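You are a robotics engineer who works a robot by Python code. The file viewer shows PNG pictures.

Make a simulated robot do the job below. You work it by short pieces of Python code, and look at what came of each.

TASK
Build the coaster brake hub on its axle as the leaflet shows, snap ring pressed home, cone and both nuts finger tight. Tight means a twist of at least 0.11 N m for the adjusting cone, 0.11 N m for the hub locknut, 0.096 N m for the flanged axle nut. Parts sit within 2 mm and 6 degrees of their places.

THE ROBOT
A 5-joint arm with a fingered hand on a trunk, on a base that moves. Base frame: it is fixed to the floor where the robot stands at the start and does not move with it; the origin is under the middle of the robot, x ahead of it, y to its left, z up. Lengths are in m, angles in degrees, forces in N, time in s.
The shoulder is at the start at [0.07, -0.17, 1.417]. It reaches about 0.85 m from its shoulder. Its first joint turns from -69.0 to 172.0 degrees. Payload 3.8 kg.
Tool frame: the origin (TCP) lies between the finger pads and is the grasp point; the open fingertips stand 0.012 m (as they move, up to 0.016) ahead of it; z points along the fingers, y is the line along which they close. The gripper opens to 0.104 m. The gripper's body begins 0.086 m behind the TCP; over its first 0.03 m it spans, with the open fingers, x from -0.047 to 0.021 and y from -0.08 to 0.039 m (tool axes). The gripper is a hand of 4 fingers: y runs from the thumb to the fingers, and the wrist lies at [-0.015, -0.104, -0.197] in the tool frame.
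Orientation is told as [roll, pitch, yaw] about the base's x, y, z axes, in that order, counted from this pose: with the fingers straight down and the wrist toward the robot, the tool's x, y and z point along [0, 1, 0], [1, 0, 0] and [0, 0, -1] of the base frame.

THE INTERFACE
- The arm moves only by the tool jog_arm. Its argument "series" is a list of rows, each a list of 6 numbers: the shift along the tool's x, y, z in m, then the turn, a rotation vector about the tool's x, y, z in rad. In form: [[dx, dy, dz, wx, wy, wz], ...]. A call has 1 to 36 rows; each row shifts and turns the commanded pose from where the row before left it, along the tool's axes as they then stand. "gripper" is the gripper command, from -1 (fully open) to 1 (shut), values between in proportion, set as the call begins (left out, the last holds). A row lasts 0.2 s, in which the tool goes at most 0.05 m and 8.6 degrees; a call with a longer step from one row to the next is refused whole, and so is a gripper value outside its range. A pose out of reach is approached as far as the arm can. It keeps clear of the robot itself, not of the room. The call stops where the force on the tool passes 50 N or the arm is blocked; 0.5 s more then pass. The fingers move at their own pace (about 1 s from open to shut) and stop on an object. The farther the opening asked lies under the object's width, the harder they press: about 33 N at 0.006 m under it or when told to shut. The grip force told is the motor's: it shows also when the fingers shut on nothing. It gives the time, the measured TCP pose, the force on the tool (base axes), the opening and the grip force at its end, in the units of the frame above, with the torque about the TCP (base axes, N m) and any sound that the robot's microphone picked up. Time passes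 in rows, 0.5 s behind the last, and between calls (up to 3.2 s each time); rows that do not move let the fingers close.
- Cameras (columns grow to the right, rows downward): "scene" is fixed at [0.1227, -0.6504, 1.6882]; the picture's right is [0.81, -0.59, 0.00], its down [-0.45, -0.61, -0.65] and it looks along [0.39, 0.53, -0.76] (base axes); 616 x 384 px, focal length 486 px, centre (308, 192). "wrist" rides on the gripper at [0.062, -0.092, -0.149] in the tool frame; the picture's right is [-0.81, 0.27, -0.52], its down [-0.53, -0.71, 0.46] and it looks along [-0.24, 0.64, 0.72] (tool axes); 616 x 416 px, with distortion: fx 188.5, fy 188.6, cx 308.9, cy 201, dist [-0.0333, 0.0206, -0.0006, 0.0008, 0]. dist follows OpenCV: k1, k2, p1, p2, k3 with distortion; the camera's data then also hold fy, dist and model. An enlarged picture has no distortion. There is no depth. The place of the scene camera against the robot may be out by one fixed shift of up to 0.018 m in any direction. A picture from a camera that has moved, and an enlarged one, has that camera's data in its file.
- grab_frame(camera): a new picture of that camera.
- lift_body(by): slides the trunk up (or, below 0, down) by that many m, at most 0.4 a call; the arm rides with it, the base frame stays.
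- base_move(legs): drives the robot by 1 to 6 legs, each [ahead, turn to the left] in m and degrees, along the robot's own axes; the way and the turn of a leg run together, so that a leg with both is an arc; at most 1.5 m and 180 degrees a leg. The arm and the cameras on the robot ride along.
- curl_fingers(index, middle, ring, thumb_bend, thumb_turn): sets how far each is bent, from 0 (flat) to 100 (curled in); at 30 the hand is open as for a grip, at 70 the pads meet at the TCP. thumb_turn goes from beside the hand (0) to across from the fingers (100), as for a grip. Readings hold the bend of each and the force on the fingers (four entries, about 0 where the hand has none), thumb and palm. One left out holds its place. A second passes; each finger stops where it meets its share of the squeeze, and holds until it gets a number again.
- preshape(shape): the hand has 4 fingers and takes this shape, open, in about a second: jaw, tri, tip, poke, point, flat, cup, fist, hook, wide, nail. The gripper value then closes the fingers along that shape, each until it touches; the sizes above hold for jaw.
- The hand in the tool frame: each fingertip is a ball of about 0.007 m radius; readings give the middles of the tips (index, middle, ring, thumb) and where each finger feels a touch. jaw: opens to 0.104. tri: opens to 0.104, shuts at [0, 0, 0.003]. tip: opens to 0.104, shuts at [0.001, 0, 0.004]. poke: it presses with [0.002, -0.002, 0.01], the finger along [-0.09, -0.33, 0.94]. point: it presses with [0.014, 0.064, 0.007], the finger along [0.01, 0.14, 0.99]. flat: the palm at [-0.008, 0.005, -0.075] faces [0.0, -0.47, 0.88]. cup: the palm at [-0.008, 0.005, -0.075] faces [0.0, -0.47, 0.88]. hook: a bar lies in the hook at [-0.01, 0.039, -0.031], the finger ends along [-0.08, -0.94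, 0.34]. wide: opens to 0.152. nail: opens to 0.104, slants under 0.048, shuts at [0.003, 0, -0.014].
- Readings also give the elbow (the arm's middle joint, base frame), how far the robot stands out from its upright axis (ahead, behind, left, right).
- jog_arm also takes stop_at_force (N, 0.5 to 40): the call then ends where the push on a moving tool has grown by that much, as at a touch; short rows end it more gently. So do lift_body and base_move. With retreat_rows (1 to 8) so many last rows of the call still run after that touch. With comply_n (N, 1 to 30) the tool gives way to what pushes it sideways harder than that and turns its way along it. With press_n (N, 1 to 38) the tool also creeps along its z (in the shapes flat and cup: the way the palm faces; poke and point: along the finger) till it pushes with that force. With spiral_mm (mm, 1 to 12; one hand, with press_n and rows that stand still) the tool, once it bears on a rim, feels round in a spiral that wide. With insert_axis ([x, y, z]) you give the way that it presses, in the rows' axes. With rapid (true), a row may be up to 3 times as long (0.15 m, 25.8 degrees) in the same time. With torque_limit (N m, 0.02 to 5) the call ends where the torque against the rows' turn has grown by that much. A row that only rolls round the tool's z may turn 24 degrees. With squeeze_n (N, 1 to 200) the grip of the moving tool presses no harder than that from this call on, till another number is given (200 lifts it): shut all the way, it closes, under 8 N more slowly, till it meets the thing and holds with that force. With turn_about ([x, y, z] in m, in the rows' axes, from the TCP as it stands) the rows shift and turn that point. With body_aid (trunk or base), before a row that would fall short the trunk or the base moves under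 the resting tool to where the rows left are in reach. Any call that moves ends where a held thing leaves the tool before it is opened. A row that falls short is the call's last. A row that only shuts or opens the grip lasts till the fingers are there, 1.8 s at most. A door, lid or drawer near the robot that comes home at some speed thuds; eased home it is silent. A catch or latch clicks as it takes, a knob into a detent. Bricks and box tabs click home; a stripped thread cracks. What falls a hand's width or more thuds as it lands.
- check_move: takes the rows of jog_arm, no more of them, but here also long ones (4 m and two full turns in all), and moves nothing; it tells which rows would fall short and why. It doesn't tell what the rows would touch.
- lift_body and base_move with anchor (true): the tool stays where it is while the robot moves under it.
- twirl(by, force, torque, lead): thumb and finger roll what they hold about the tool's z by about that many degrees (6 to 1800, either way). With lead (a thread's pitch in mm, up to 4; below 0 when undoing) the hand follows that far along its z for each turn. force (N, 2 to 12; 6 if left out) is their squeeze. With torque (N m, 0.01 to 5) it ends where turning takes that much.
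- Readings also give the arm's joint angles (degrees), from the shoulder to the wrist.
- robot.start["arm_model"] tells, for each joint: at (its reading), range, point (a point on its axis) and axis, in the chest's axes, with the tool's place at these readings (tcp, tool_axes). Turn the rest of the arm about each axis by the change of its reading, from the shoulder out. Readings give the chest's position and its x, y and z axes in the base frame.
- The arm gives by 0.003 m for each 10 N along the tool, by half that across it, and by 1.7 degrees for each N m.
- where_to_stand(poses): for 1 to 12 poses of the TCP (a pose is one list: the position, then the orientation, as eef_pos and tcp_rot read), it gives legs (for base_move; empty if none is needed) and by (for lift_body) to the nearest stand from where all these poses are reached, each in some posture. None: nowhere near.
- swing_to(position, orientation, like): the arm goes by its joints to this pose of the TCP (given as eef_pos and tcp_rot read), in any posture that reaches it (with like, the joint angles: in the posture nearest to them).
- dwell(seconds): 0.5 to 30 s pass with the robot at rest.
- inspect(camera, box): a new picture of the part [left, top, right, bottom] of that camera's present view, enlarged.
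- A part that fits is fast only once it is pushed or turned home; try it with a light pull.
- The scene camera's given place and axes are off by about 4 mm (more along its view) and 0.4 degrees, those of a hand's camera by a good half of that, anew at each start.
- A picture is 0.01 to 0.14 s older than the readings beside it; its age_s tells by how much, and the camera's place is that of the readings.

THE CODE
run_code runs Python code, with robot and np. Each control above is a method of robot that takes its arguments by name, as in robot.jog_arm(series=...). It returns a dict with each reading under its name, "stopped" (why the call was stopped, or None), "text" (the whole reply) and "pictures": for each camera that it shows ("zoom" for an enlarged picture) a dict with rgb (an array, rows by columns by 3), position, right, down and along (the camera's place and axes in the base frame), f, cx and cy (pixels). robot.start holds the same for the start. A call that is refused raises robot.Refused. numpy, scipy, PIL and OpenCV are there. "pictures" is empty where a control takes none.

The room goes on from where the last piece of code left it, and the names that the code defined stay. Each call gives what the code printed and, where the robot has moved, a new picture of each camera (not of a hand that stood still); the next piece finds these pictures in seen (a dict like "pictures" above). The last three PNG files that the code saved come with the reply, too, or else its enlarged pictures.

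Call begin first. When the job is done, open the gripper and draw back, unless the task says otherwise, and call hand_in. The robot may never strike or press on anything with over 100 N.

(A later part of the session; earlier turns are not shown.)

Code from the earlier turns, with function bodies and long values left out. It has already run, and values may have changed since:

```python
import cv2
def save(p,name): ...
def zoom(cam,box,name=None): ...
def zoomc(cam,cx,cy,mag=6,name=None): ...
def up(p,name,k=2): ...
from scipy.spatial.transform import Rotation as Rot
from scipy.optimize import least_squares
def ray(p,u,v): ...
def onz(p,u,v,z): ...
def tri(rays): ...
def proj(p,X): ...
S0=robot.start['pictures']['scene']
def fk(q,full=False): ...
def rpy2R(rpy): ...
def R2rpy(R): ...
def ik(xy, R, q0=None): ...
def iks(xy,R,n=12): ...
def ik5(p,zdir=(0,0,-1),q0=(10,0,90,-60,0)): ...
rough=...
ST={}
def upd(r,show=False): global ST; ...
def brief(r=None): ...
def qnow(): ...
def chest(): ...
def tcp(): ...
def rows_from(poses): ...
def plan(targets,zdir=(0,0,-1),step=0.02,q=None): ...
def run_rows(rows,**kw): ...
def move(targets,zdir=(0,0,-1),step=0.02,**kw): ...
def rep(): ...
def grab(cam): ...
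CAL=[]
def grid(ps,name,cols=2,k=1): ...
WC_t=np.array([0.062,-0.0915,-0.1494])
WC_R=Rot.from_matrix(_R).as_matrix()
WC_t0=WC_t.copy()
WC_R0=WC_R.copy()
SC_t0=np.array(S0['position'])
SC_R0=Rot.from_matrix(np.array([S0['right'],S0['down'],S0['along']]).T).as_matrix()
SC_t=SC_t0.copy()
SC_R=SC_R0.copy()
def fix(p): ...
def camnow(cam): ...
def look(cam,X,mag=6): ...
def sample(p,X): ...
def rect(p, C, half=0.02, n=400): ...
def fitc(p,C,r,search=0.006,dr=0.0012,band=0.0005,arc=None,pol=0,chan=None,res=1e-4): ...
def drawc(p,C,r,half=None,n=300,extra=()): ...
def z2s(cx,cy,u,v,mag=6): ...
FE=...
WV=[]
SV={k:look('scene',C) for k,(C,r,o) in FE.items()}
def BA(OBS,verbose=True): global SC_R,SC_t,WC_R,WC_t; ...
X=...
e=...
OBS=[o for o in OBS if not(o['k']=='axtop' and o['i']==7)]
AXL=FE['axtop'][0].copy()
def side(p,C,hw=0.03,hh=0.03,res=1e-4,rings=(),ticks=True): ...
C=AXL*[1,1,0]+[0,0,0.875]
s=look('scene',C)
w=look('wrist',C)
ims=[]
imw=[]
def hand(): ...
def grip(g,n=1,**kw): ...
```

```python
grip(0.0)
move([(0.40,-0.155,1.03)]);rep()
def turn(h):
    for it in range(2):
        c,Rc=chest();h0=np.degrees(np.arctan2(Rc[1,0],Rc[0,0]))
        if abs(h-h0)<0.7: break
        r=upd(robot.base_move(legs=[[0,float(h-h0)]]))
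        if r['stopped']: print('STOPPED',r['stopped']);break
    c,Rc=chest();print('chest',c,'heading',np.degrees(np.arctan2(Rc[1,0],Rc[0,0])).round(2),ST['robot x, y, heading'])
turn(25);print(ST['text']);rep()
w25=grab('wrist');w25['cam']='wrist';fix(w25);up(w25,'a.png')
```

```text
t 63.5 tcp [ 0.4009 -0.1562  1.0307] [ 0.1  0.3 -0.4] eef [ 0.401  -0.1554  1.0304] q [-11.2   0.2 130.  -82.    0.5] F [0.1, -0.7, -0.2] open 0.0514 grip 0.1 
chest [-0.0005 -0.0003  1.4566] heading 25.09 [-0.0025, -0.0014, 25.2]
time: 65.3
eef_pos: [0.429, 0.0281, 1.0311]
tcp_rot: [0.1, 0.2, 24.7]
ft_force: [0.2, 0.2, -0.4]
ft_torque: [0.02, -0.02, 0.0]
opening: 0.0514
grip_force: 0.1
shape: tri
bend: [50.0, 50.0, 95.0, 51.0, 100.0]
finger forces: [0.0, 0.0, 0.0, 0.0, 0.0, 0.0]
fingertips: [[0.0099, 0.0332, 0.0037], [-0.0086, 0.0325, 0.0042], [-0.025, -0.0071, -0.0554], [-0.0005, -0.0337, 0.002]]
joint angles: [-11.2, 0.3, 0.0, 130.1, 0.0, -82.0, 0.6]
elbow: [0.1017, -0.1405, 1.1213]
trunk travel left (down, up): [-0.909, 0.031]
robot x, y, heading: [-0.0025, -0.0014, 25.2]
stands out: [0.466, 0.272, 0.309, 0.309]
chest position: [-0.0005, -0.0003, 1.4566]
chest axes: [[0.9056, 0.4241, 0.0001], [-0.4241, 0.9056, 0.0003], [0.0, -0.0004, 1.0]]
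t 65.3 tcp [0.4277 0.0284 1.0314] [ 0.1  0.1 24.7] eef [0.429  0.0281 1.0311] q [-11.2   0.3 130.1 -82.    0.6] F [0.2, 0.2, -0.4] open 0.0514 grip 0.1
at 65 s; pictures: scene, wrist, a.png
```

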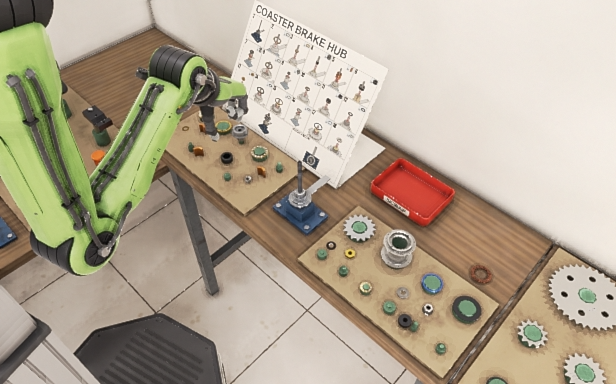

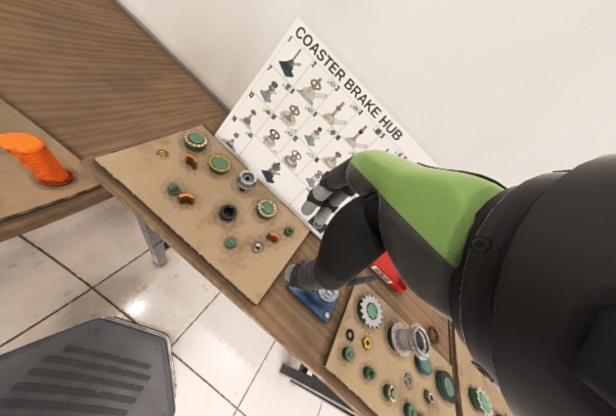

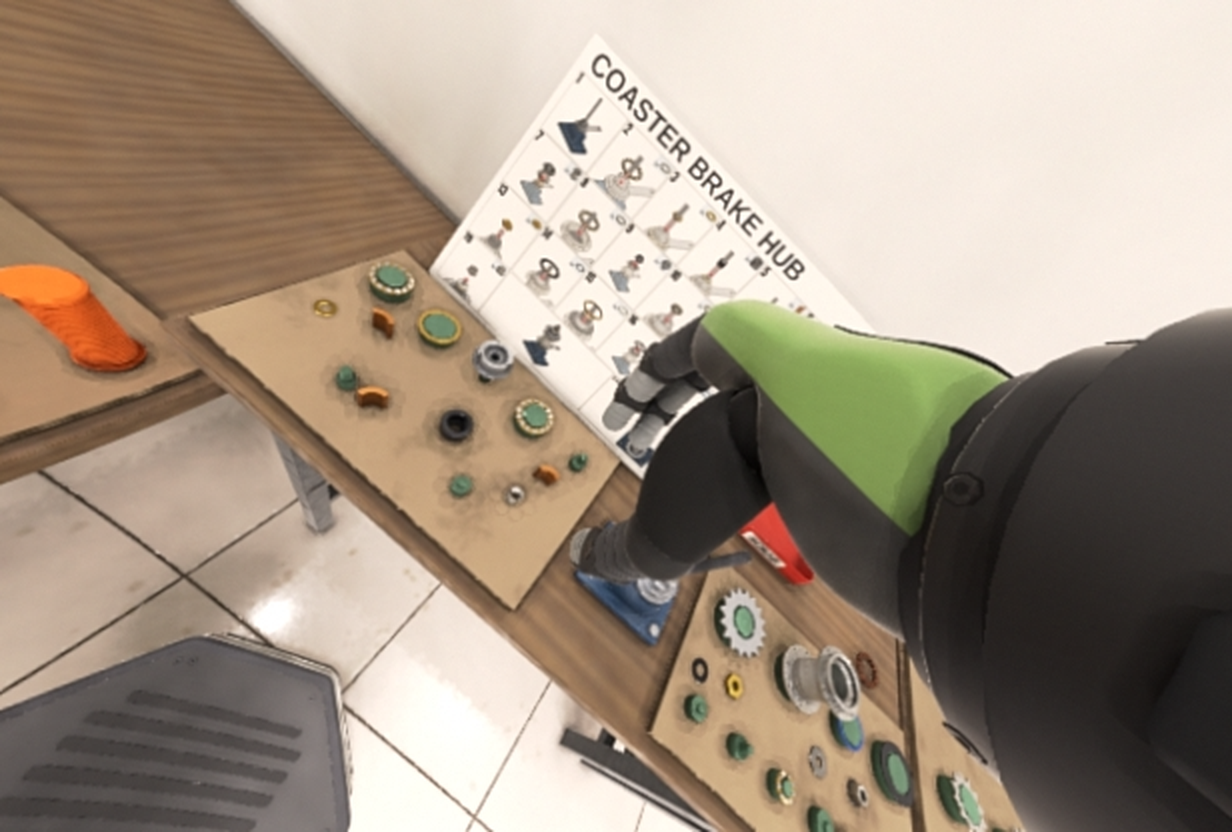

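```python
S0c=dict(S0);S0c['cam']='scene';fix(S0c)
for n,a,b in [('leafTL',(255,0.3),(298.5,17)),('leafBL',(222.8,108.5),(215,135.5)),('lboard corner',(158.5,164),(100,184.5)),('grip base',(134,163),(54.5,176)),('board corner',(152,138.5),(93.5,158.5)),('board corner2',(246,213.5),(256.5,304)),('board corner3',(213.5,103),(204,124.5))]:
    print(n,tri([ray(S0c,*a),ray(w25,*b)]))
C3=dict(CAL[1]);C3['cam']='wrist';fix(C3)
print('leafTR',tri([ray(S0c,388,69),ray(C3,371,116)]),'leafBR',onz(S0c,336,188.5,.807))
LP={}
for k in ['ret1','ret2','bwasher','spacer','driver','clutch','spring','shoeA','shoeB','shoeC']:
    u,v,z=rough[k];LP[k]=onz(S0c,u,v,z-0.006)
L25={k:look('wrist',C) for k,C in LP.items()}
grid([L25[k] for k in ('ret1','shoeB','driver','ret2','clutch','spring')],'a.png')
```

```text
leafTL (array([0.7023, 0.3537, 1.0745]), [0.000492387209805007, 0.0004923872098050979])
leafBL (array([0.5608, 0.3332, 0.8126]), [4.3200156891369626e-05, 4.320015689141811e-05])
lboard corner (array([0.3469, 0.3526, 0.706 ]), [0.004398797891512091, 0.0043987978915122706])
grip base (array([0.3002, 0.4027, 0.6956]), [0.0017293863911807801, 0.0017293863911808502])
board corner (array([0.3503, 0.3311, 0.8162]), [0.00022763523373434846, 0.00022763523373436453])
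board corner2 (array([ 0.4157, -0.0208,  0.8127]), [0.002528622930613687, 0.0025286229306137687])
board corner3 (array([0.5491, 0.3617, 0.8201]), [0.0012238066243783596, 0.0012238066243784216])
leafTR (array([ 0.7758, -0.0551,  1.072 ]), [0.001797268512794372, 0.001797268512794466]) leafBR [ 0.6341 -0.0778  0.807 ]
at 65 s; pictures: a.png
```

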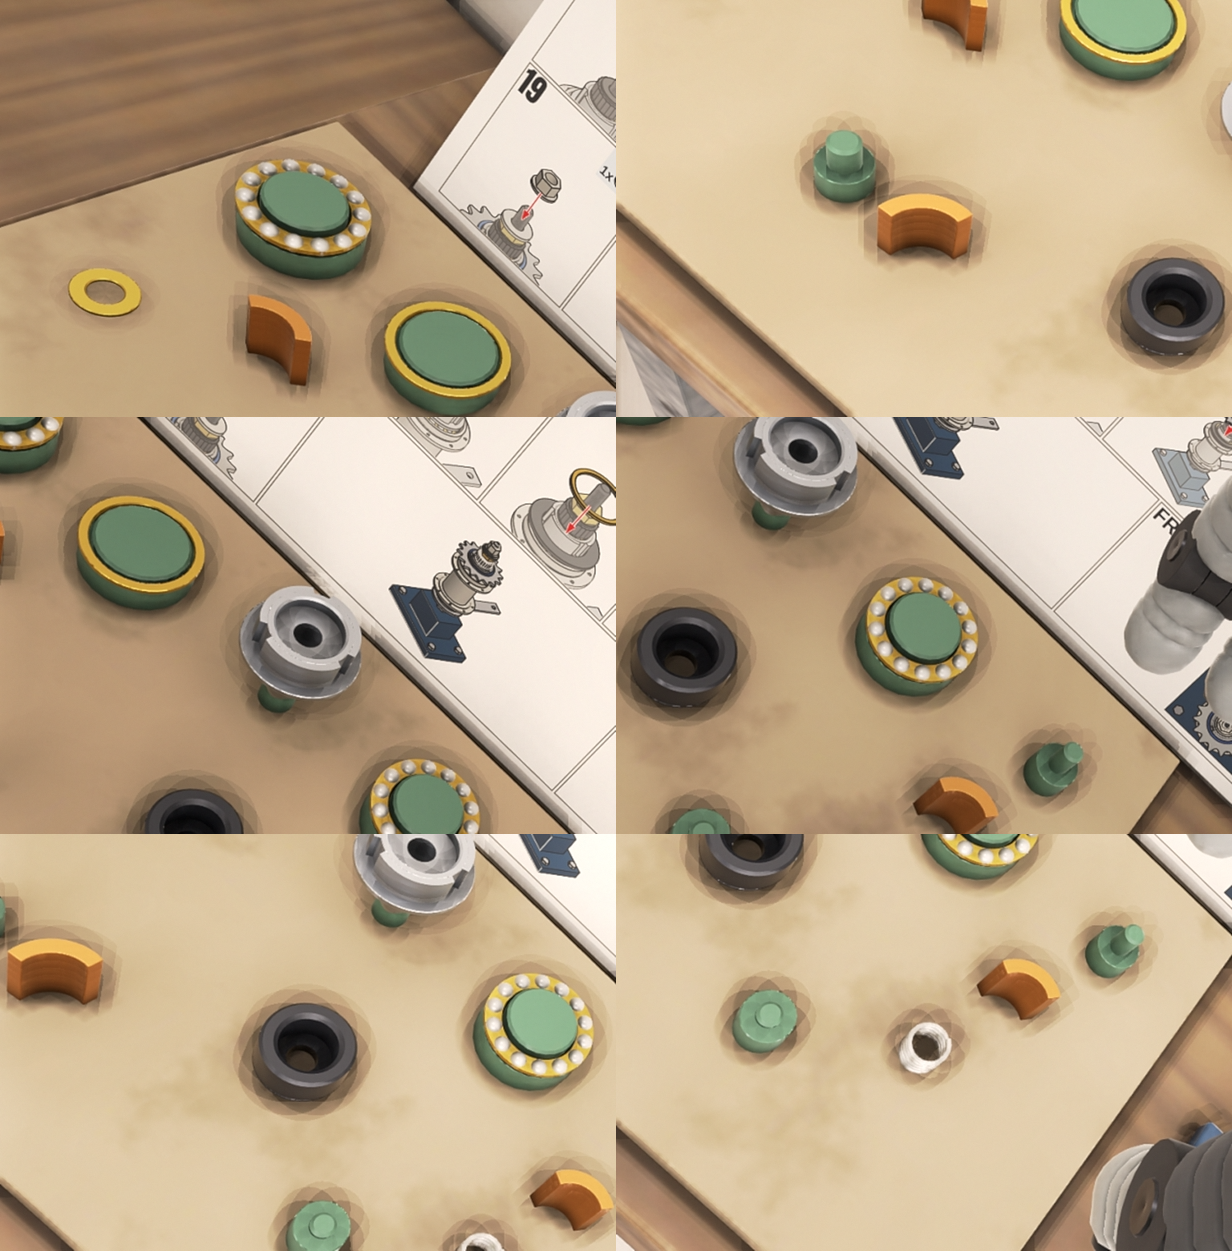

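```python
LV=[L25]
def survey(keys=None):
    v={k:look('wrist',C) for k,C in LP.items() if keys is None or k in keys};return {k:p for k,p in v.items() if p is not None}
move([(0.47,0.06,0.95)]);rep();LV.append(survey())
move([(0.43,0.05,0.98)]);turn(47);rep()
move([(0.44,0.24,0.95)]);rep();LV.append(survey())
move([(0.36,0.22,0.93)]);rep();LV.append(survey())
move([(0.36,0.15,1.03)]);turn(7.3);rep()
move([(0.36,-0.13,0.97)]);rep()
LS={k:look('scene',C) for k,C in LP.items()}
ims=[]
for k in ['ret2','driver','clutch','spring','shoeC','spacer']:
    ims.append(side(LS[k],LP[k],.03,.03,1.5e-4))
grid(ims,'a.png',3)
```

```text
t 66.8 tcp [0.4696 0.0599 0.9489] [ 0.   0.1 26.6] eef [0.4705 0.0587 0.9489] q [ -6.   -1.3 108.1 -65.2  -2.1] F [-0.4, 0.1, -1.0] open 0.0514 grip 0.0 
chest [-0.0003 -0.0005  1.4566] heading 47.01 [0.0001, 0.0022, 47.2]
t 69.5 tcp [0.3804 0.2069 0.9807] [-0.   0.  50.3] eef [0.3807 0.2059 0.9808] q [-11.9  -2.9 119.9 -71.1  -4.8] F [-0.6, -0.2, -0.2] open 0.0514 grip 0.0 
t 70.9 tcp [0.4411 0.24   0.9492] [-0.2  0.3 46.4] eef [0.4422 0.2397 0.95  ] q [ -1.6   0.6 103.7 -65.4   0.7] F [-1.0, 0.1, -0.2] open 0.0514 grip 0.0 
t 72.3 tcp [0.3596 0.2204 0.9304] [-0.  -0.4 53.5] eef [0.3609 0.2198 0.9287] q [-13.7  -6.3 110.8 -60.1 -10.1] F [-0.5, -0.5, 1.3] open 0.0514 grip 0.1 
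chest [0.0003 0.0007 1.4565] heading 6.86 [0.0021, -0.0019, 6.9]
t 76.5 tcp [ 0.3715 -0.1165  1.0295] [ 0.1 -0.2  5.3] eef [ 0.3708 -0.1179  1.0279] q [-20.    1.5 136.3 -79.1   2.6] F [0.0, -1.1, 0.1] open 0.0514 grip 0.1 
t 77.7 tcp [ 0.3576 -0.1309  0.968 ] [0.1 0.  3.8] eef [ 0.3586 -0.132   0.9683] q [-25.5   3.9 127.1 -64.7   6. ] F [-0.7, -0.4, 0.4] open 0.0514 grip 0.0
at 78 s; pictures: scene, wrist, a.png
```

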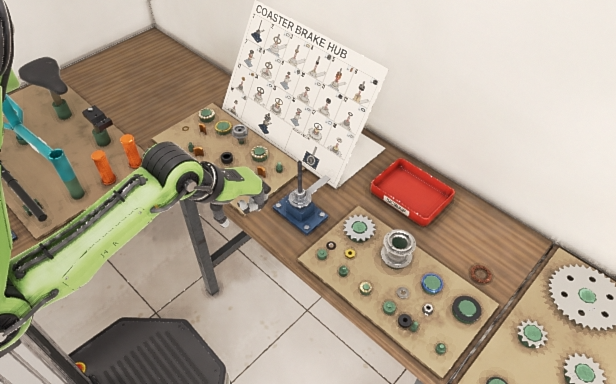

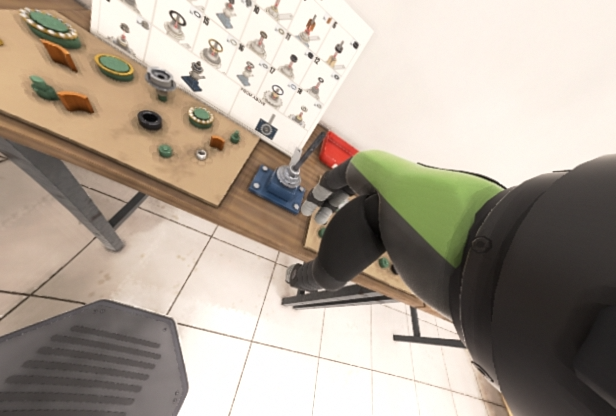

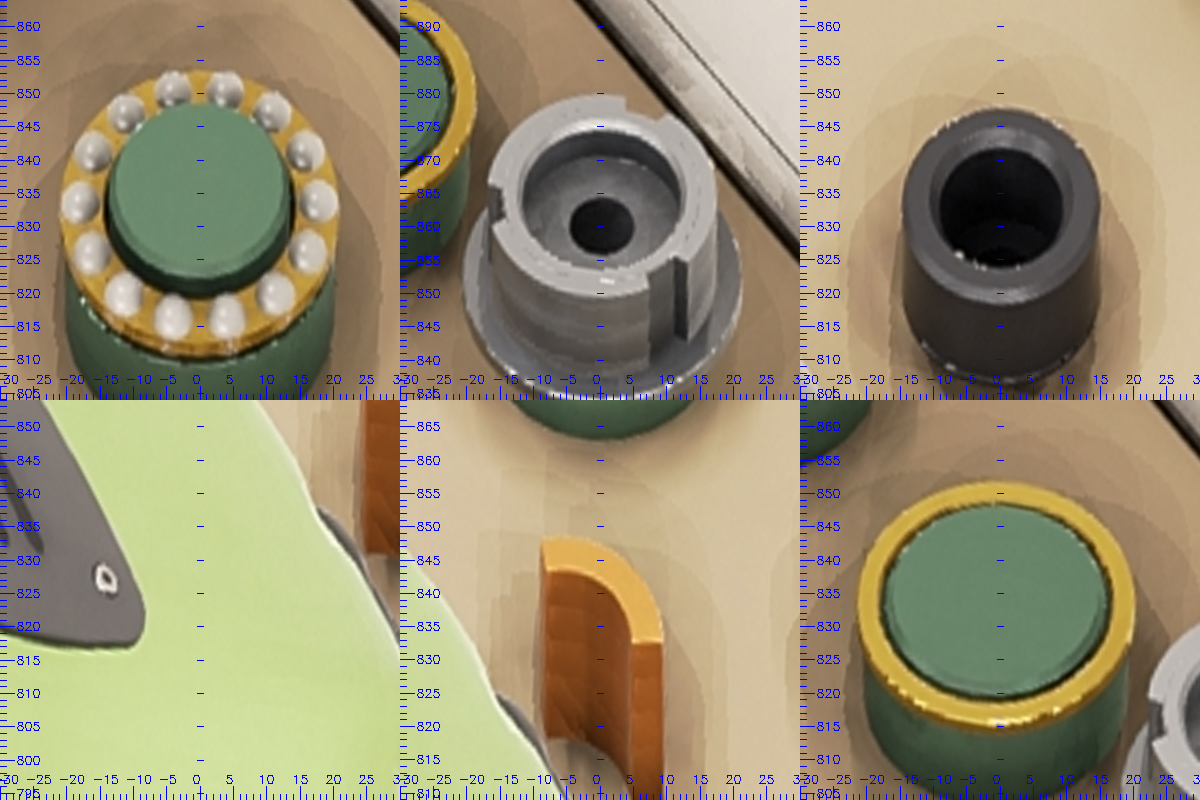

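```python
def mv(views,C,r,search=.005,dr=.0005,minfr=.45,show=None,**o):
    C=np.array(C,float)
    for it in range(3):
        rays=[];rs_=[];info=[];ims=[]
        for p in views:
            c,rr,e,fr=fitc(p,C,r,search=search if it==0 else .0015,dr=dr,**o);info.append(round(fr,2))
            if it==2: ims.append(drawc(p,c,rr,n=200))
            if fr>minfr:
                d=c-p['position'];rays.append((p['position'],d/np.linalg.norm(d)));rs_.append(rr)
        C,e=tri(rays)
    if show is not None: show+=ims
    return C,float(np.mean(rs_)),np.round(np.array(e)*1e3,2),info
def views(k): return [v[k] for v in LV+[LS] if k in v]
ims=[]
for k,C,r,o in [('driver',FE['driver'][0],.0049,dict(pol=1)),('bwasher',onz(LS['bwasher'],*proj(LS['bwasher'],LP['bwasher'])[0],.816),.0094,dict(chan=(-1,0,1),pol=1)),
                ('spacer',LP['spacer']-[0,0,.001],.0203,dict(chan=(-1,0,1),pol=1)),('clutch',LP['clutch'],.009,dict(pol=1)),('ret2',LP['ret2'],.0127,dict(chan=(0,1,0),pol=-1)),('ret1',LP['ret1'],.0127,dict(chan=(0,1,0),pol=-1))]:
    n0=len(ims);print(k,mv(views(k),C,r,show=ims,**o));ims+=[np.zeros((200,200,3),np.uint8)]*(6-(len(ims)-n0))
grid(ims,'a.png',6)
```

```text
driver (array([0.5279, 0.1799, 0.8597]), 0.004821755051952941, array([0.59, 1.07, 1.25, 2.18, 1.29]), [np.float64(1.0), np.float64(1.0), np.float64(0.52), np.float64(0.7), np.float64(1.0)])
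bwasher (array([0.436 , 0.3095, 0.8198]), 0.009303339256467947, array([1.35, 0.21, 0.72, 1.66, 1.25]), [np.float64(0.99), np.float64(0.97), np.float64(0.92), np.float64(0.81), np.float64(0.76)])
spacer (array([0.5147, 0.2475, 0.832 ]), 0.020864514765296174, array([0.64, 0.73, 1.44, 1.55]), [np.float64(0.56), np.float64(0.63), np.float64(0.67), np.float64(0.38), np.float64(0.46)])
clutch (array([0.4651, 0.1442, 0.8333]), 0.009330994050169558, array([0.85, 0.33, 0.76, 1.39, 1.55]), [np.float64(0.56), np.float64(0.82), np.float64(0.82), np.float64(0.96), np.float64(0.87)])
ret2 (array([0.5391, 0.1109, 0.8346]), 0.013377357533796186, array([0.99, 0.49, 1.11, 1.44, 1.84]), [np.float64(0.53), np.float64(0.72), np.float64(0.82), np.float64(0.74), np.float64(0.49)])
ret1 (array([0.5025, 0.3154, 0.8374]), 0.013406081735757615, array([0.98, 0.8 , 1.39, 1.28]), [np.float64(0.67), np.float64(0.82), np.float64(0.74), np.float64(0.3), np.float64(0.52)])
at 78 s; pictures: a.png
```

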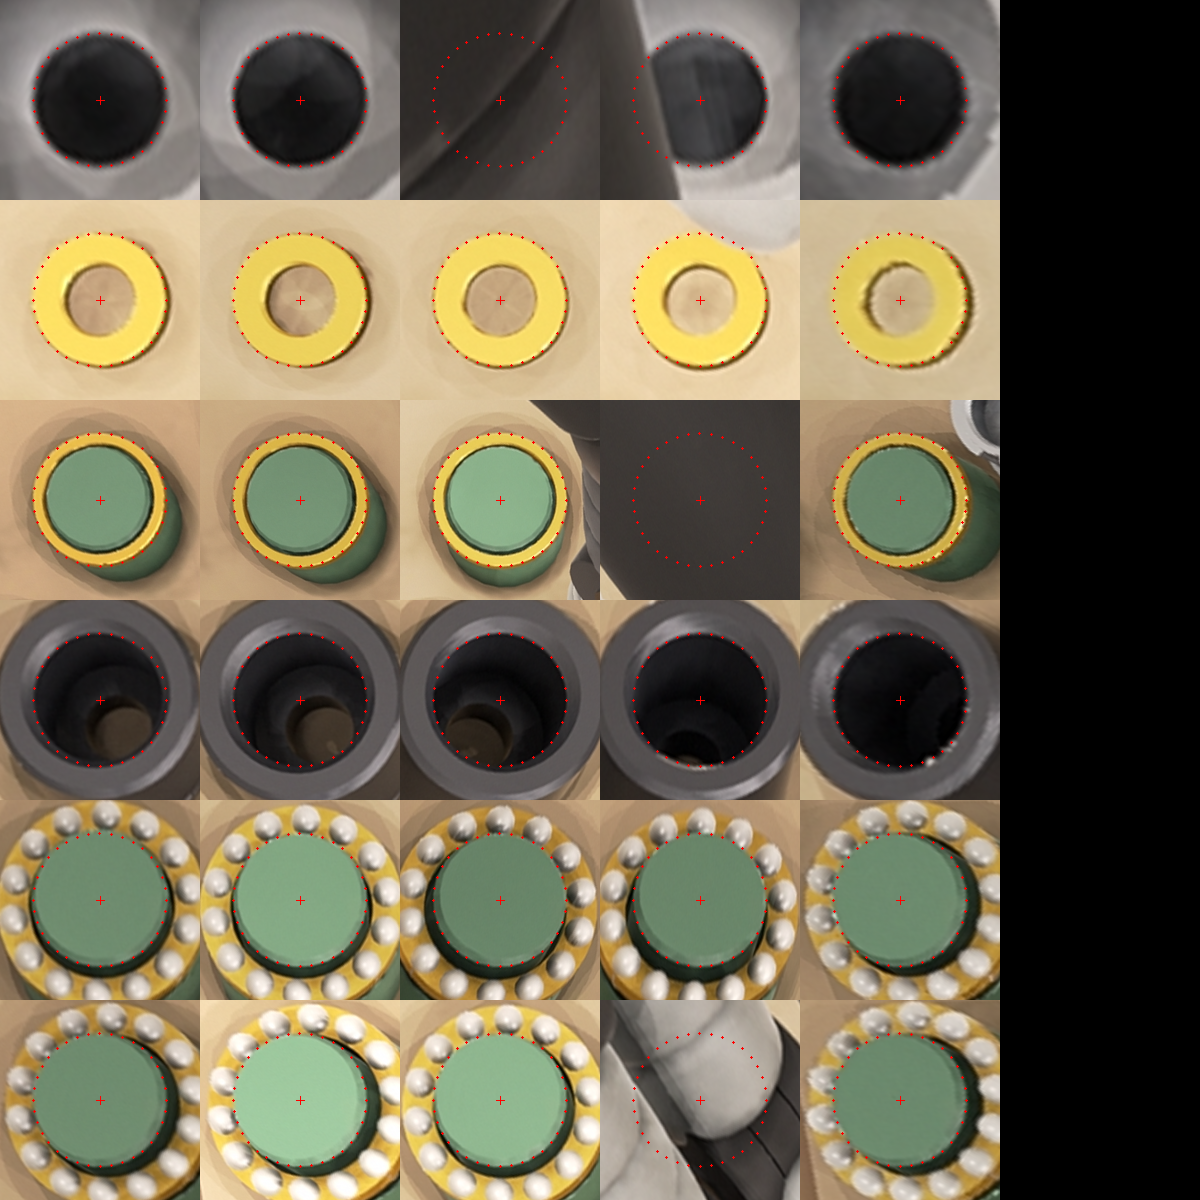

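```python
for o in OBS: o['s']=0
for k,C,r,o,iv in [('driver',FE['driver'][0],.0049,dict(pol=1),(0,1)),('bwasher',np.array([0.436,0.3095,0.8198]),.0094,dict(chan=(-1,0,1),pol=1),(0,1,2,3,-1)),
                ('clutch',np.array([0.4651,0.1442,0.8333]),.0093,dict(pol=1),(0,1,2,3,-1)),('ret2',np.array([0.5391,0.1109,0.8346]),.0134,dict(chan=(0,1,0),pol=-1),(0,1,2,3)),('ret1',np.array([0.5025,0.3154,0.8374]),.0134,dict(chan=(0,1,0),pol=-1),(0,1,2))]:
    if k!='driver': FE[k]=[C,r,o]
    for i in iv:
        p=LS[k] if i<0 else LV[i][k];c,rr,e,fr=fitc(p,C,r,search=.003,dr=.0004,**o)
        OBS.append(dict(k=k,i=-1 if i<0 else 100+i,s=0 if i<0 else 1+i//2,p=p,uv=proj(p,c)[0]))
def BA(OBS,verbose=True,extra=None):
    global WC_t,WC_R,SC_t,SC_R,STAND
    ks=sorted(set(o['k'] for o in OBS));ks=[k for k in ks if sum(o['k']==k for o in OBS)>1];ob=[o for o in OBS if o['k'] in ks]
    ps=sorted(set(o['i'] for o in ob if o['i']>=0));np_=len(ps);ns=max(o['s'] for o in ob)+1
    x0=np.r_[np.zeros(12),np.concatenate([FE[k][0] for k in ks])*1e3,np.zeros(5*np_),np.zeros(6*ns)]
    qs={o['i']:o for o in ob if o['i']>=0};a=12+3*len(ks);b=a+5*np_
    def f(x,ret=False):
        wt=WC_t0+x[:3]*1e-3;wR=Rot.from_rotvec(x[3:6]*1e-3).as_matrix()@WC_R0
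        st=SC_t0+x[6:9]*1e-3;sR=Rot.from_rotvec(x[9:12]*1e-3).as_matrix()@SC_R0
        P=x[12:a].reshape(-1,3)*1e-3;dq=x[a:b].reshape(-1,5);ds=x[b:].reshape(-1,6)
        cams={-1:(st,sR)}
        for n,i in enumerate(ps):
            p=qs[i]['p'];t,R=p.get('tcp0',p['tcp']);p0,R0=fk(p['q']);p1,R1=fk(p['q']+dq[n])
            t=t+R@R0.T@(p1-p0);R=R@R0.T@R1
            d=ds[qs[i]['s']]*1e-3;Rs=Rot.from_rotvec(d[3:]).as_matrix();c0=np.array([0,0,1.456]);t=Rs@(t-c0)+c0+d[:3];R=Rs@R
            cams[i]=(t+R@wt,R@wR,t,R)
        e=[]
        for o in ob:
            t,M=cams[o['i']][:2];c=M.T@(P[ks.index(o['k'])]-t);p=o['p']
            e.append((np.array([p['cx'],p['cy']])+p['f']*c[:2]/c[2]-o['uv'])*c[2]/p['f']*1e3)
        e=np.array(e)
        if ret: return wt,wR,st,sR,P,dq,e,ds,cams
        ex=[(P[ks.index('bwasher'),2]-P[ks.index('kwasher'),2]-0.0004)/0.0004,(P[ks.index('ret1'),2]-P[ks.index('ret2'),2])/0.0002]
        return np.r_[e.ravel()/0.12,x[:3]/2.5,x[3:6]/5,x[6:9]/10,x[9:12]/7,dq.ravel()/0.035,(ds/[.8,.8,.6,.4,.4,1.5]).ravel(),ex]
    r=least_squares(f,x0,loss='soft_l1',f_scale=2)
    WC_t,WC_R,SC_t,SC_R,P,dq,e,ds,cams=f(r.x,True)
    sd=np.sqrt(np.diag(np.linalg.inv(r.jac.T@r.jac)))
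    for n,k in enumerate(ks): FE[k][0]=P[n]
    if verbose:
        print('wrist',r.x[:6].round(2),sd[:6].round(2));print('scene',r.x[6:12].round(2),sd[6:12].round(2));print('stands',ds.round(2))
        for n,k in enumerate(ks): print(k,P[n],sd[12+3*n:15+3*n].round(2))
        print('rms',np.sqrt((e**2).mean()),'dq',dq.std(0));print([(o['i'],o['k'],ee.round(2).tolist()) for o,ee in zip(ob,e) if np.abs(ee).max()>0.3])
    return cams
cams=BA(OBS)
def applycams():
    for base,VS in ((0,WV),(100,LV)):
        for i,v in enumerate(VS):
            for p in v.values():
                p.setdefault('tcp0',p['tcp'])
                if base+i in cams: p['tcp']=cams[base+i][2:]
                fix(p)
    for v in (SV,LS):
        for p in v.values(): fix(p)
    fix(S0c)
applycams();AXL=FE['axtop'][0].copy()
```

```text
wrist [ 0.24 -0.54 -0.21 -3.8  -0.11 -1.35] [0.5  0.6  2.43 1.16 0.98 1.66]
scene [-1.58 -1.2  -7.85 -4.91 -5.29 -3.93] [2.05 1.1  2.73 1.   1.65 1.95]
stands [[-0.5  -0.63 -0.22 -0.1   0.16 -1.07]
 [ 0.38 -0.02 -0.27 -0.11 -0.01  0.26]
 [ 0.12  0.66  0.56  0.14 -0.15  1.  ]]
axtop [ 0.5197 -0.0905  0.9757] [0.83 0.92 2.5 ]
boltR [ 0.5525 -0.1306  0.8196] [0.86 0.95 2.53]
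bwasher [0.4377 0.3119 0.816 ] [1.14 1.07 2.53]
clutch [0.4666 0.1444 0.8314] [0.92 0.93 2.52]
cone [ 0.5208 -0.4288  0.828 ] [1.02 0.99 2.55]
driver [0.5287 0.18   0.8584] [1.   1.03 2.53]
fnut [ 0.5762 -0.4362  0.8255] [1.05 1.07 2.55]
kwasher [ 0.5182 -0.207   0.8155] [0.85 0.91 2.53]
locknut [ 0.5364 -0.248   0.8206] [0.87 0.94 2.53]
ret1 [0.5047 0.3178 0.8335] [1.2  1.14 2.54]
ret2 [0.5406 0.111  0.8335] [0.96 1.01 2.53]
swasher [ 0.5636 -0.3805  0.8166] [1.   1.02 2.55]
rms 0.05951772404368592 dq [0.0326 0.0402 0.0305 0.0234 0.018 ]
[]
at 78 s; pictures: none, as the robot has not moved
```

```python
P={k:FE[k][0].copy() for k in FE}
ims=[side(LV[1]['ret2'],P['ret2']*[1,1,0]+[0,0,.825],.03,.03,1.5e-4),side(LS['driver'],P['driver']*[1,1,0]+[0,0,.845],.03,.04,1.5e-4),side(LV[1]['driver'],P['driver']*[1,1,0]+[0,0,.845],.03,.04,1.5e-4)]
w=look('wrist',P['driver']-[0,0,.015]);w2=look('wrist',P['clutch'])
ims+=[side(w,P['driver']*[1,1,0]+[0,0,.845],.03,.04,1.5e-4),side(LS['clutch'],P['clutch']*[1,1,0]+[0,0,.825],.03,.03,1.5e-4),side(w2,P['clutch']*[1,1,0]+[0,0,.825],.03,.03,1.5e-4)]
grid(ims,'a.png',3)
ims=[]
for k in ['shoeA','shoeB','shoeC','spring']:
    for p in [LV[1][k],LV[2][k],LV[3][k],LS[k]]:
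        ims.append(rect(p,LP[k]*[1,1,0]+[0,0,.839 if k!='spring' else .825],.02,300))
grid(ims,'b.png',4)
```

```text
at 78 s; pictures: a.png, b.png
```

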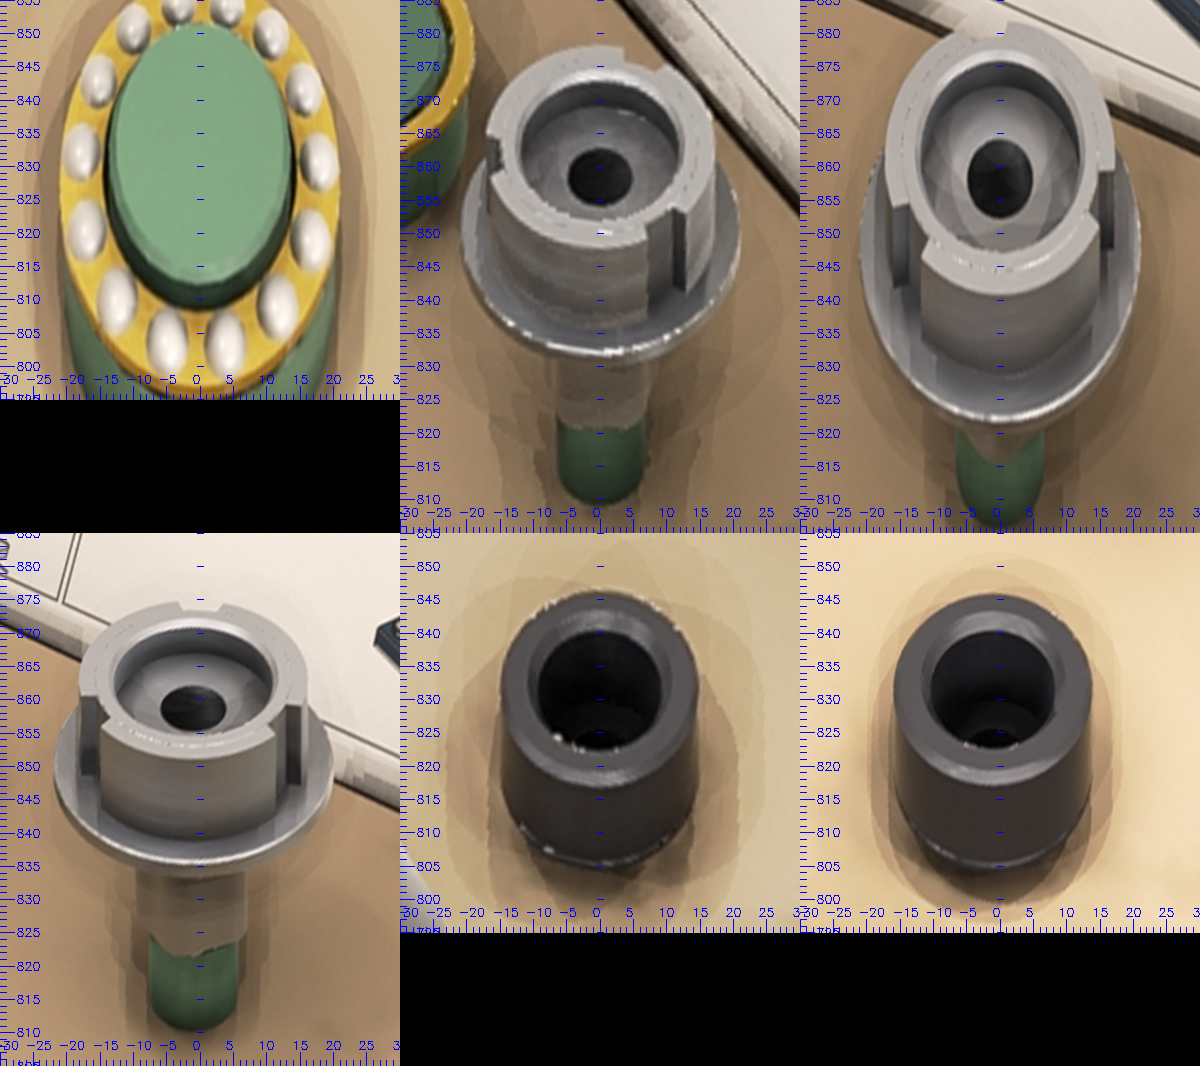

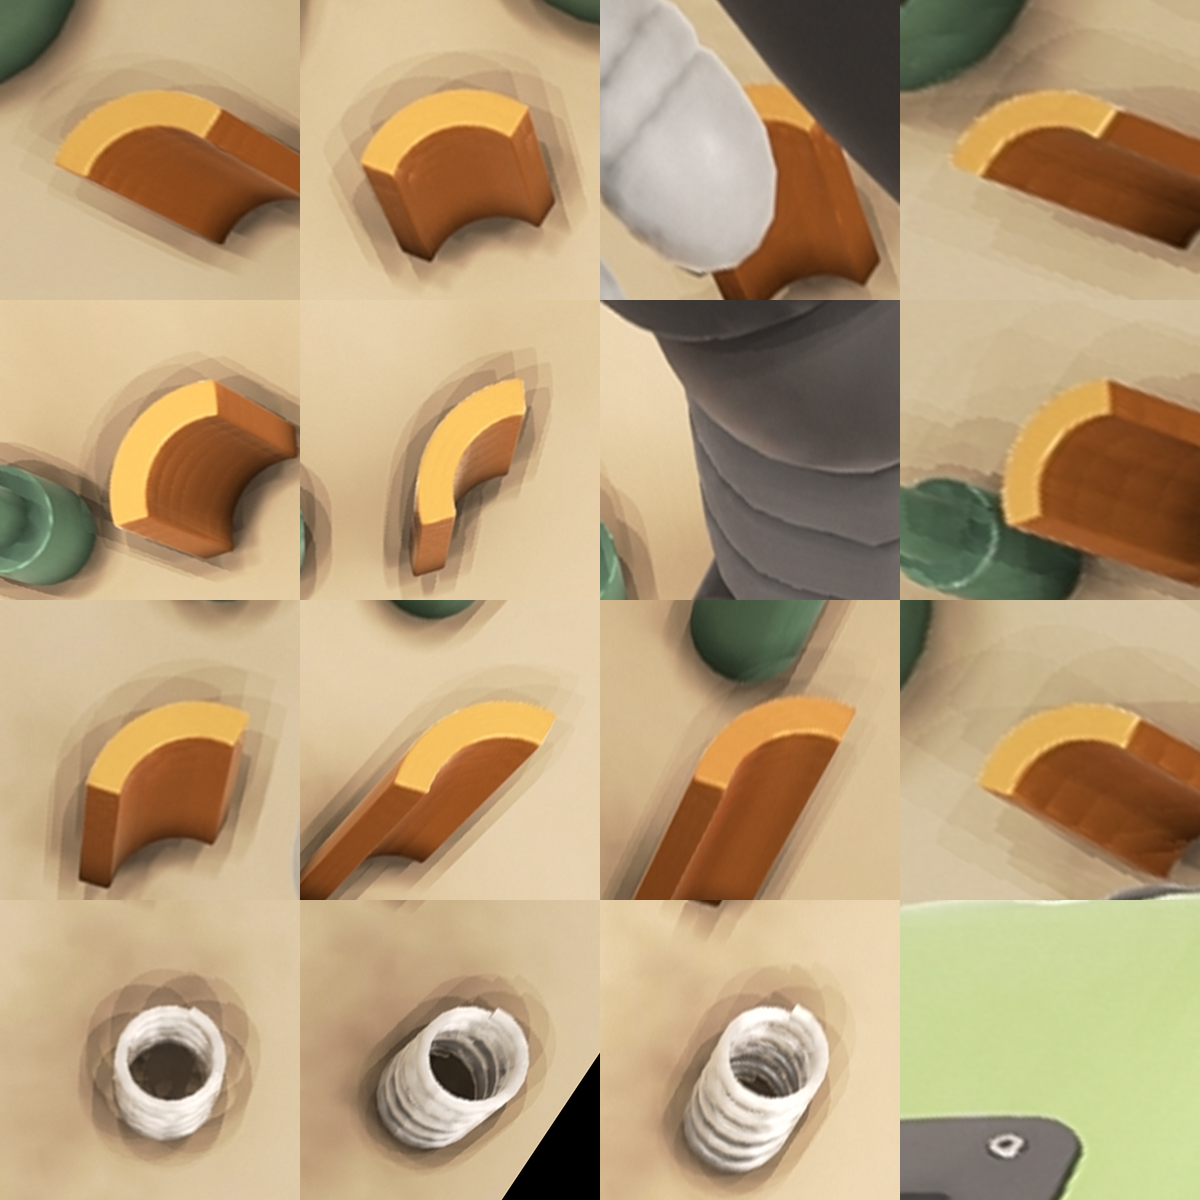

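```python
def intool(X,p=None):
    t,R=tcp() if p is None else p['tcp'];return R.T@(np.array(X)-t)
def see_axle(search=.003,z=None):
    C=AXL.copy()
    if z: C[2]=z
    w=look('wrist',C);c,rr,e,fr=fitc(w,C,.0035,search=search,dr=.00001,band=.0003);return c,fr,w
move([(0.40,-0.11,1.03),(AXL[0]-0.005,AXL[1]-0.012,1.03),(AXL[0]-0.005,AXL[1]-0.012,1.0)]);rep()
c,fr,w=see_axle();print(c,fr);save(w,'a.png')
T=tcp()[0]
def relmove(d,zdir=None,step=0.02,**kw):
    p,R=tcp();return move([p+np.array(d)],zdir=R[:,2] if zdir is None else zdir,step=step,**kw)
for d in [(0,.0005,0)]*4+[(0,-.0005,0)]*4+[(.0005,0,0)]*3+[(-.0005,0,0)]*3+[(0,0.002,0),(0,-0.002,0)]:
    relmove(d);c,fr,w=see_axle();print(np.array(d)*1e3,'fk',((tcp()[0]-T)*1e3).round(2),'cam',((tcp()[0]-(c-AXL)-T)*1e3).round(2),round(fr,2),qnow(),ST['time'])
```

```text
t 80.6 tcp [ 0.5157 -0.1018  1.0003] [0.  0.2 5.2] eef [ 0.5164 -0.1016  1.0002] q [  3.7   1.2 108.3 -75.2   2.1] F [0.2, 0.3, -0.1] open 0.0514 grip 0.0 
[ 0.5199 -0.0895  0.9757] 0.8555555555555555
[0.  0.5 0. ] fk [0.18 0.06 0.72] cam [ 0.26 -0.35  0.72] 0.91 [  3.8   1.2 108.3 -75.3   2.1] 80.9
[0.  0.5 0. ] fk [0.19 0.89 0.63] cam [ 0.4  -0.34  0.63] 0.92 [  3.8   1.1 108.3 -75.3   2.1] 81.2
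[0.  0.5 0. ] fk [0.14 0.89 0.68] cam [ 0.3  -0.36  0.68] 0.9 [  3.8   1.1 108.3 -75.3   2.1] 81.5
[0.  0.5 0. ] fk [0.16 0.58 0.6 ] cam [ 0.25 -0.47  0.6 ] 0.9 [  3.8   1.1 108.3 -75.3   1.6] 81.9
[ 0.  -0.5  0. ] fk [0.5  0.62 0.78] cam [ 0.21 -0.41  0.78] 0.89 [  3.8   1.1 108.3 -75.2   1.6] 82.1
[ 0.  -0.5  0. ] fk [0.5  0.62 0.78] cam [ 0.2  -0.45  0.78] 0.89 [  3.8   1.1 108.3 -75.2   1.6] 82.4
[ 0.  -0.5  0. ] fk [ 0.9  -0.13  0.22] cam [ 1.24 -1.3   0.22] 0.88 [  3.9   1.2 108.1 -75.2   1.7] 82.9
[ 0.  -0.5  0. ] fk [ 1.   -0.13  0.22] cam [ 1.3  -1.3   0.22] 0.91 [  3.9   1.2 108.1 -75.2   1.7] 83.2
[0.5 0.  0. ] fk [ 0.5  -0.16  0.48] cam [ 1.68 -1.5   0.48] 0.82 [  3.9   1.2 108.2 -75.4   1.7] 83.6
[0.5 0.  0. ] fk [ 1.21 -0.09  1.27] cam [ 1.31 -1.39  1.27] 0.89 [  4.    1.2 108.2 -75.4   1.7] 83.9
[0.5 0.  0. ] fk [2.48 0.02 0.96] cam [ 2.34 -1.19  0.96] 0.88 [  4.1   1.2 108.  -75.2   1.7] 84.6
[-0.5  0.   0. ] fk [ 1.53 -0.91  0.36] cam [ 2.19 -1.38  0.36] 0.87 [  4.    1.3 108.  -75.2   1.7] 84.8
[-0.5  0.   0. ] fk [ 1.64 -0.92  0.25] cam [ 2.24 -1.41  0.25] 0.86 [  4.    1.3 108.  -75.2   1.7] 85.1
[-0.5  0.   0. ] fk [ 0.33 -1.04  0.55] cam [ 0.48 -1.48  0.55] 0.87 [  3.8   1.3 108.3 -75.3   1.7] 85.5
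[0. 2. 0.] fk [0.78 1.58 0.23] cam [0.98 0.4  0.23] 0.88 [  3.9   1.  108.1 -75.2   1.6] 86.0
[ 0. -2.  0.] fk [ 1.45 -0.04  0.78] cam [ 1.51 -1.26  0.78] 0.89 [  4.    1.2 108.1 -75.3   1.7] 86.6
at 87 s; pictures: scene, wrist, a.png
```

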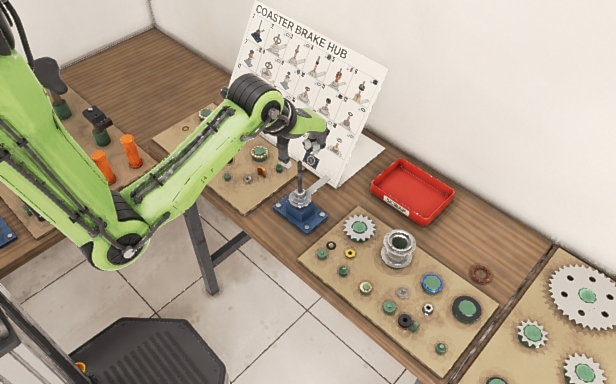

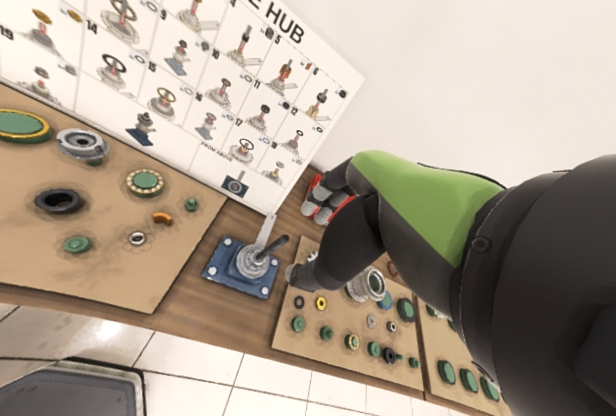

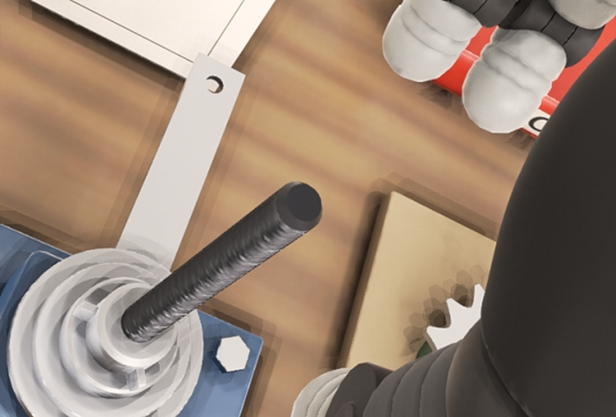

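```python
def pathmove(ds,hold=1,**kw):
    p,R=tcp();rows,q=plan([p+np.array(d) for d in ds],zdir=R[:,2]);return run_rows(rows+[[0]*6]*hold,**kw)
def pr(d):
    c,fr,w=see_axle();print(np.array(d)*1e3,'fk',((tcp()[0]-T)*1e3).round(2),'cam',((tcp()[0]-(c-AXL)-T)*1e3).round(2),round(fr,2),qnow(),ST['time'])
for d in [(0,0,0)]*3+[(0,.0005,0)]*4+[(0,-.0005,0)]*4+[(.0005,0,0)]*3+[(-.0005,0,0)]*3:
    pathmove([np.array(d)+[-.004,-.005,.004],d]);pr(d)
for i in range(3):
    upd(robot.dwell(seconds=1));pr((0,0,0))
```

```text
[0. 0. 0.] fk [ 0.09 -0.23  0.7 ] cam [ 1.09 -1.55  0.7 ] 0.89 [  3.8   1.2 108.3 -75.3   1.9] 87.7
[0. 0. 0.] fk [ 0.36 -0.23  0.92] cam [ 0.09 -1.17  0.92] 0.89 [  3.8   1.2 108.3 -75.2   1.9] 88.8
[0. 0. 0.] fk [ 1.06 -0.17  0.51] cam [ 0.86 -0.79  0.51] 0.87 [  3.9   1.2 108.1 -75.1   1.9] 89.8
[0.  0.5 0. ] fk [2.07 0.02 1.18] cam [ 1.43 -0.26  1.18] 0.84 [  4.    1.2 108.1 -75.1   1.8] 90.8
[0.  0.5 0. ] fk [1.04 0.75 0.92] cam [1.12 0.1  0.92] 0.87 [  3.9   1.1 108.2 -75.2   1.8] 91.8
[0.  0.5 0. ] fk [0.3  0.58 0.88] cam [ 1.06 -0.22  0.88] 0.84 [  3.8   1.1 108.3 -75.2   1.7] 92.9
[0.  0.5 0. ] fk [0.19 1.4  0.4 ] cam [0.17 1.   0.4 ] 0.9 [  3.7   1.  108.3 -75.    1.6] 93.8
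[ 0.  -0.5  0. ] fk [-0.48  1.34  1.22] cam [0.35 0.59 1.22] 0.9 [  3.7   1.  108.5 -75.3   1.6] 94.8
[ 0.  -0.5  0. ] fk [0.64 0.53 1.06] cam [ 0.62 -0.07  1.06] 0.89 [  3.8   1.1 108.3 -75.1   1.7] 95.9
[ 0.  -0.5  0. ] fk [1.24 0.65 1.17] cam [ 1.28 -0.34  1.17] 0.91 [  3.9   1.1 108.2 -75.1   1.8] 96.9
[ 0.  -0.5  0. ] fk [ 1.46 -0.94  1.16] cam [ 1.83 -1.52  1.16] 0.83 [  3.9   1.3 108.2 -75.1   1.9] 98.0
[0.5 0.  0. ] fk [1.95 0.12 0.5 ] cam [ 2.51 -1.32  0.5 ] 0.87 [  3.9   1.3 108.1 -75.1   2. ] 98.9
[0.5 0.  0. ] fk [2.87 0.22 0.78] cam [ 2.51 -1.53  0.78] 0.87 [  4.    1.3 108.  -75.    2. ] 99.8
[0.5 0.  0. ] fk [ 2.9  -0.01  1.45] cam [ 2.28 -1.14  1.45] 0.87 [  4.    1.3 108.1 -75.    1.9] 100.7
[-0.5  0.   0. ] fk [1.37 0.67 0.66] cam [ 1.88 -1.05  0.66] 0.86 [  3.8   1.2 108.2 -75.    1.9] 101.7
[-0.5  0.   0. ] fk [ 0.85 -0.08  0.62] cam [ 0.9  -1.59  0.62] 0.88 [  3.7   1.3 108.3 -75.    2.2] 102.9
[-0.5  0.   0. ] fk [1.49 0.04 0.2 ] cam [ 1.35 -1.19  0.2 ] 0.9 [  3.7   1.3 108.2 -74.8   2. ] 103.9
[0. 0. 0.] fk [ 1.49 -0.06  0.2 ] cam [ 1.37 -1.22  0.2 ] 0.86 [  3.7   1.3 108.2 -74.8   2. ] 104.9
[0. 0. 0.] fk [ 1.54 -0.05  0.25] cam [ 1.25 -1.25  0.25] 0.91 [  3.7   1.3 108.2 -74.8   2. ] 105.9
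[0. 0. 0.] fk [ 1.54 -0.05  0.25] cam [ 1.26 -1.23  0.25] 0.88 [  3.7   1.3 108.2 -74.8   2. ] 106.9
at 107 s; pictures: scene, wrist, 363_zoom.png, 365_zoom.png, 367_zoom.png
```

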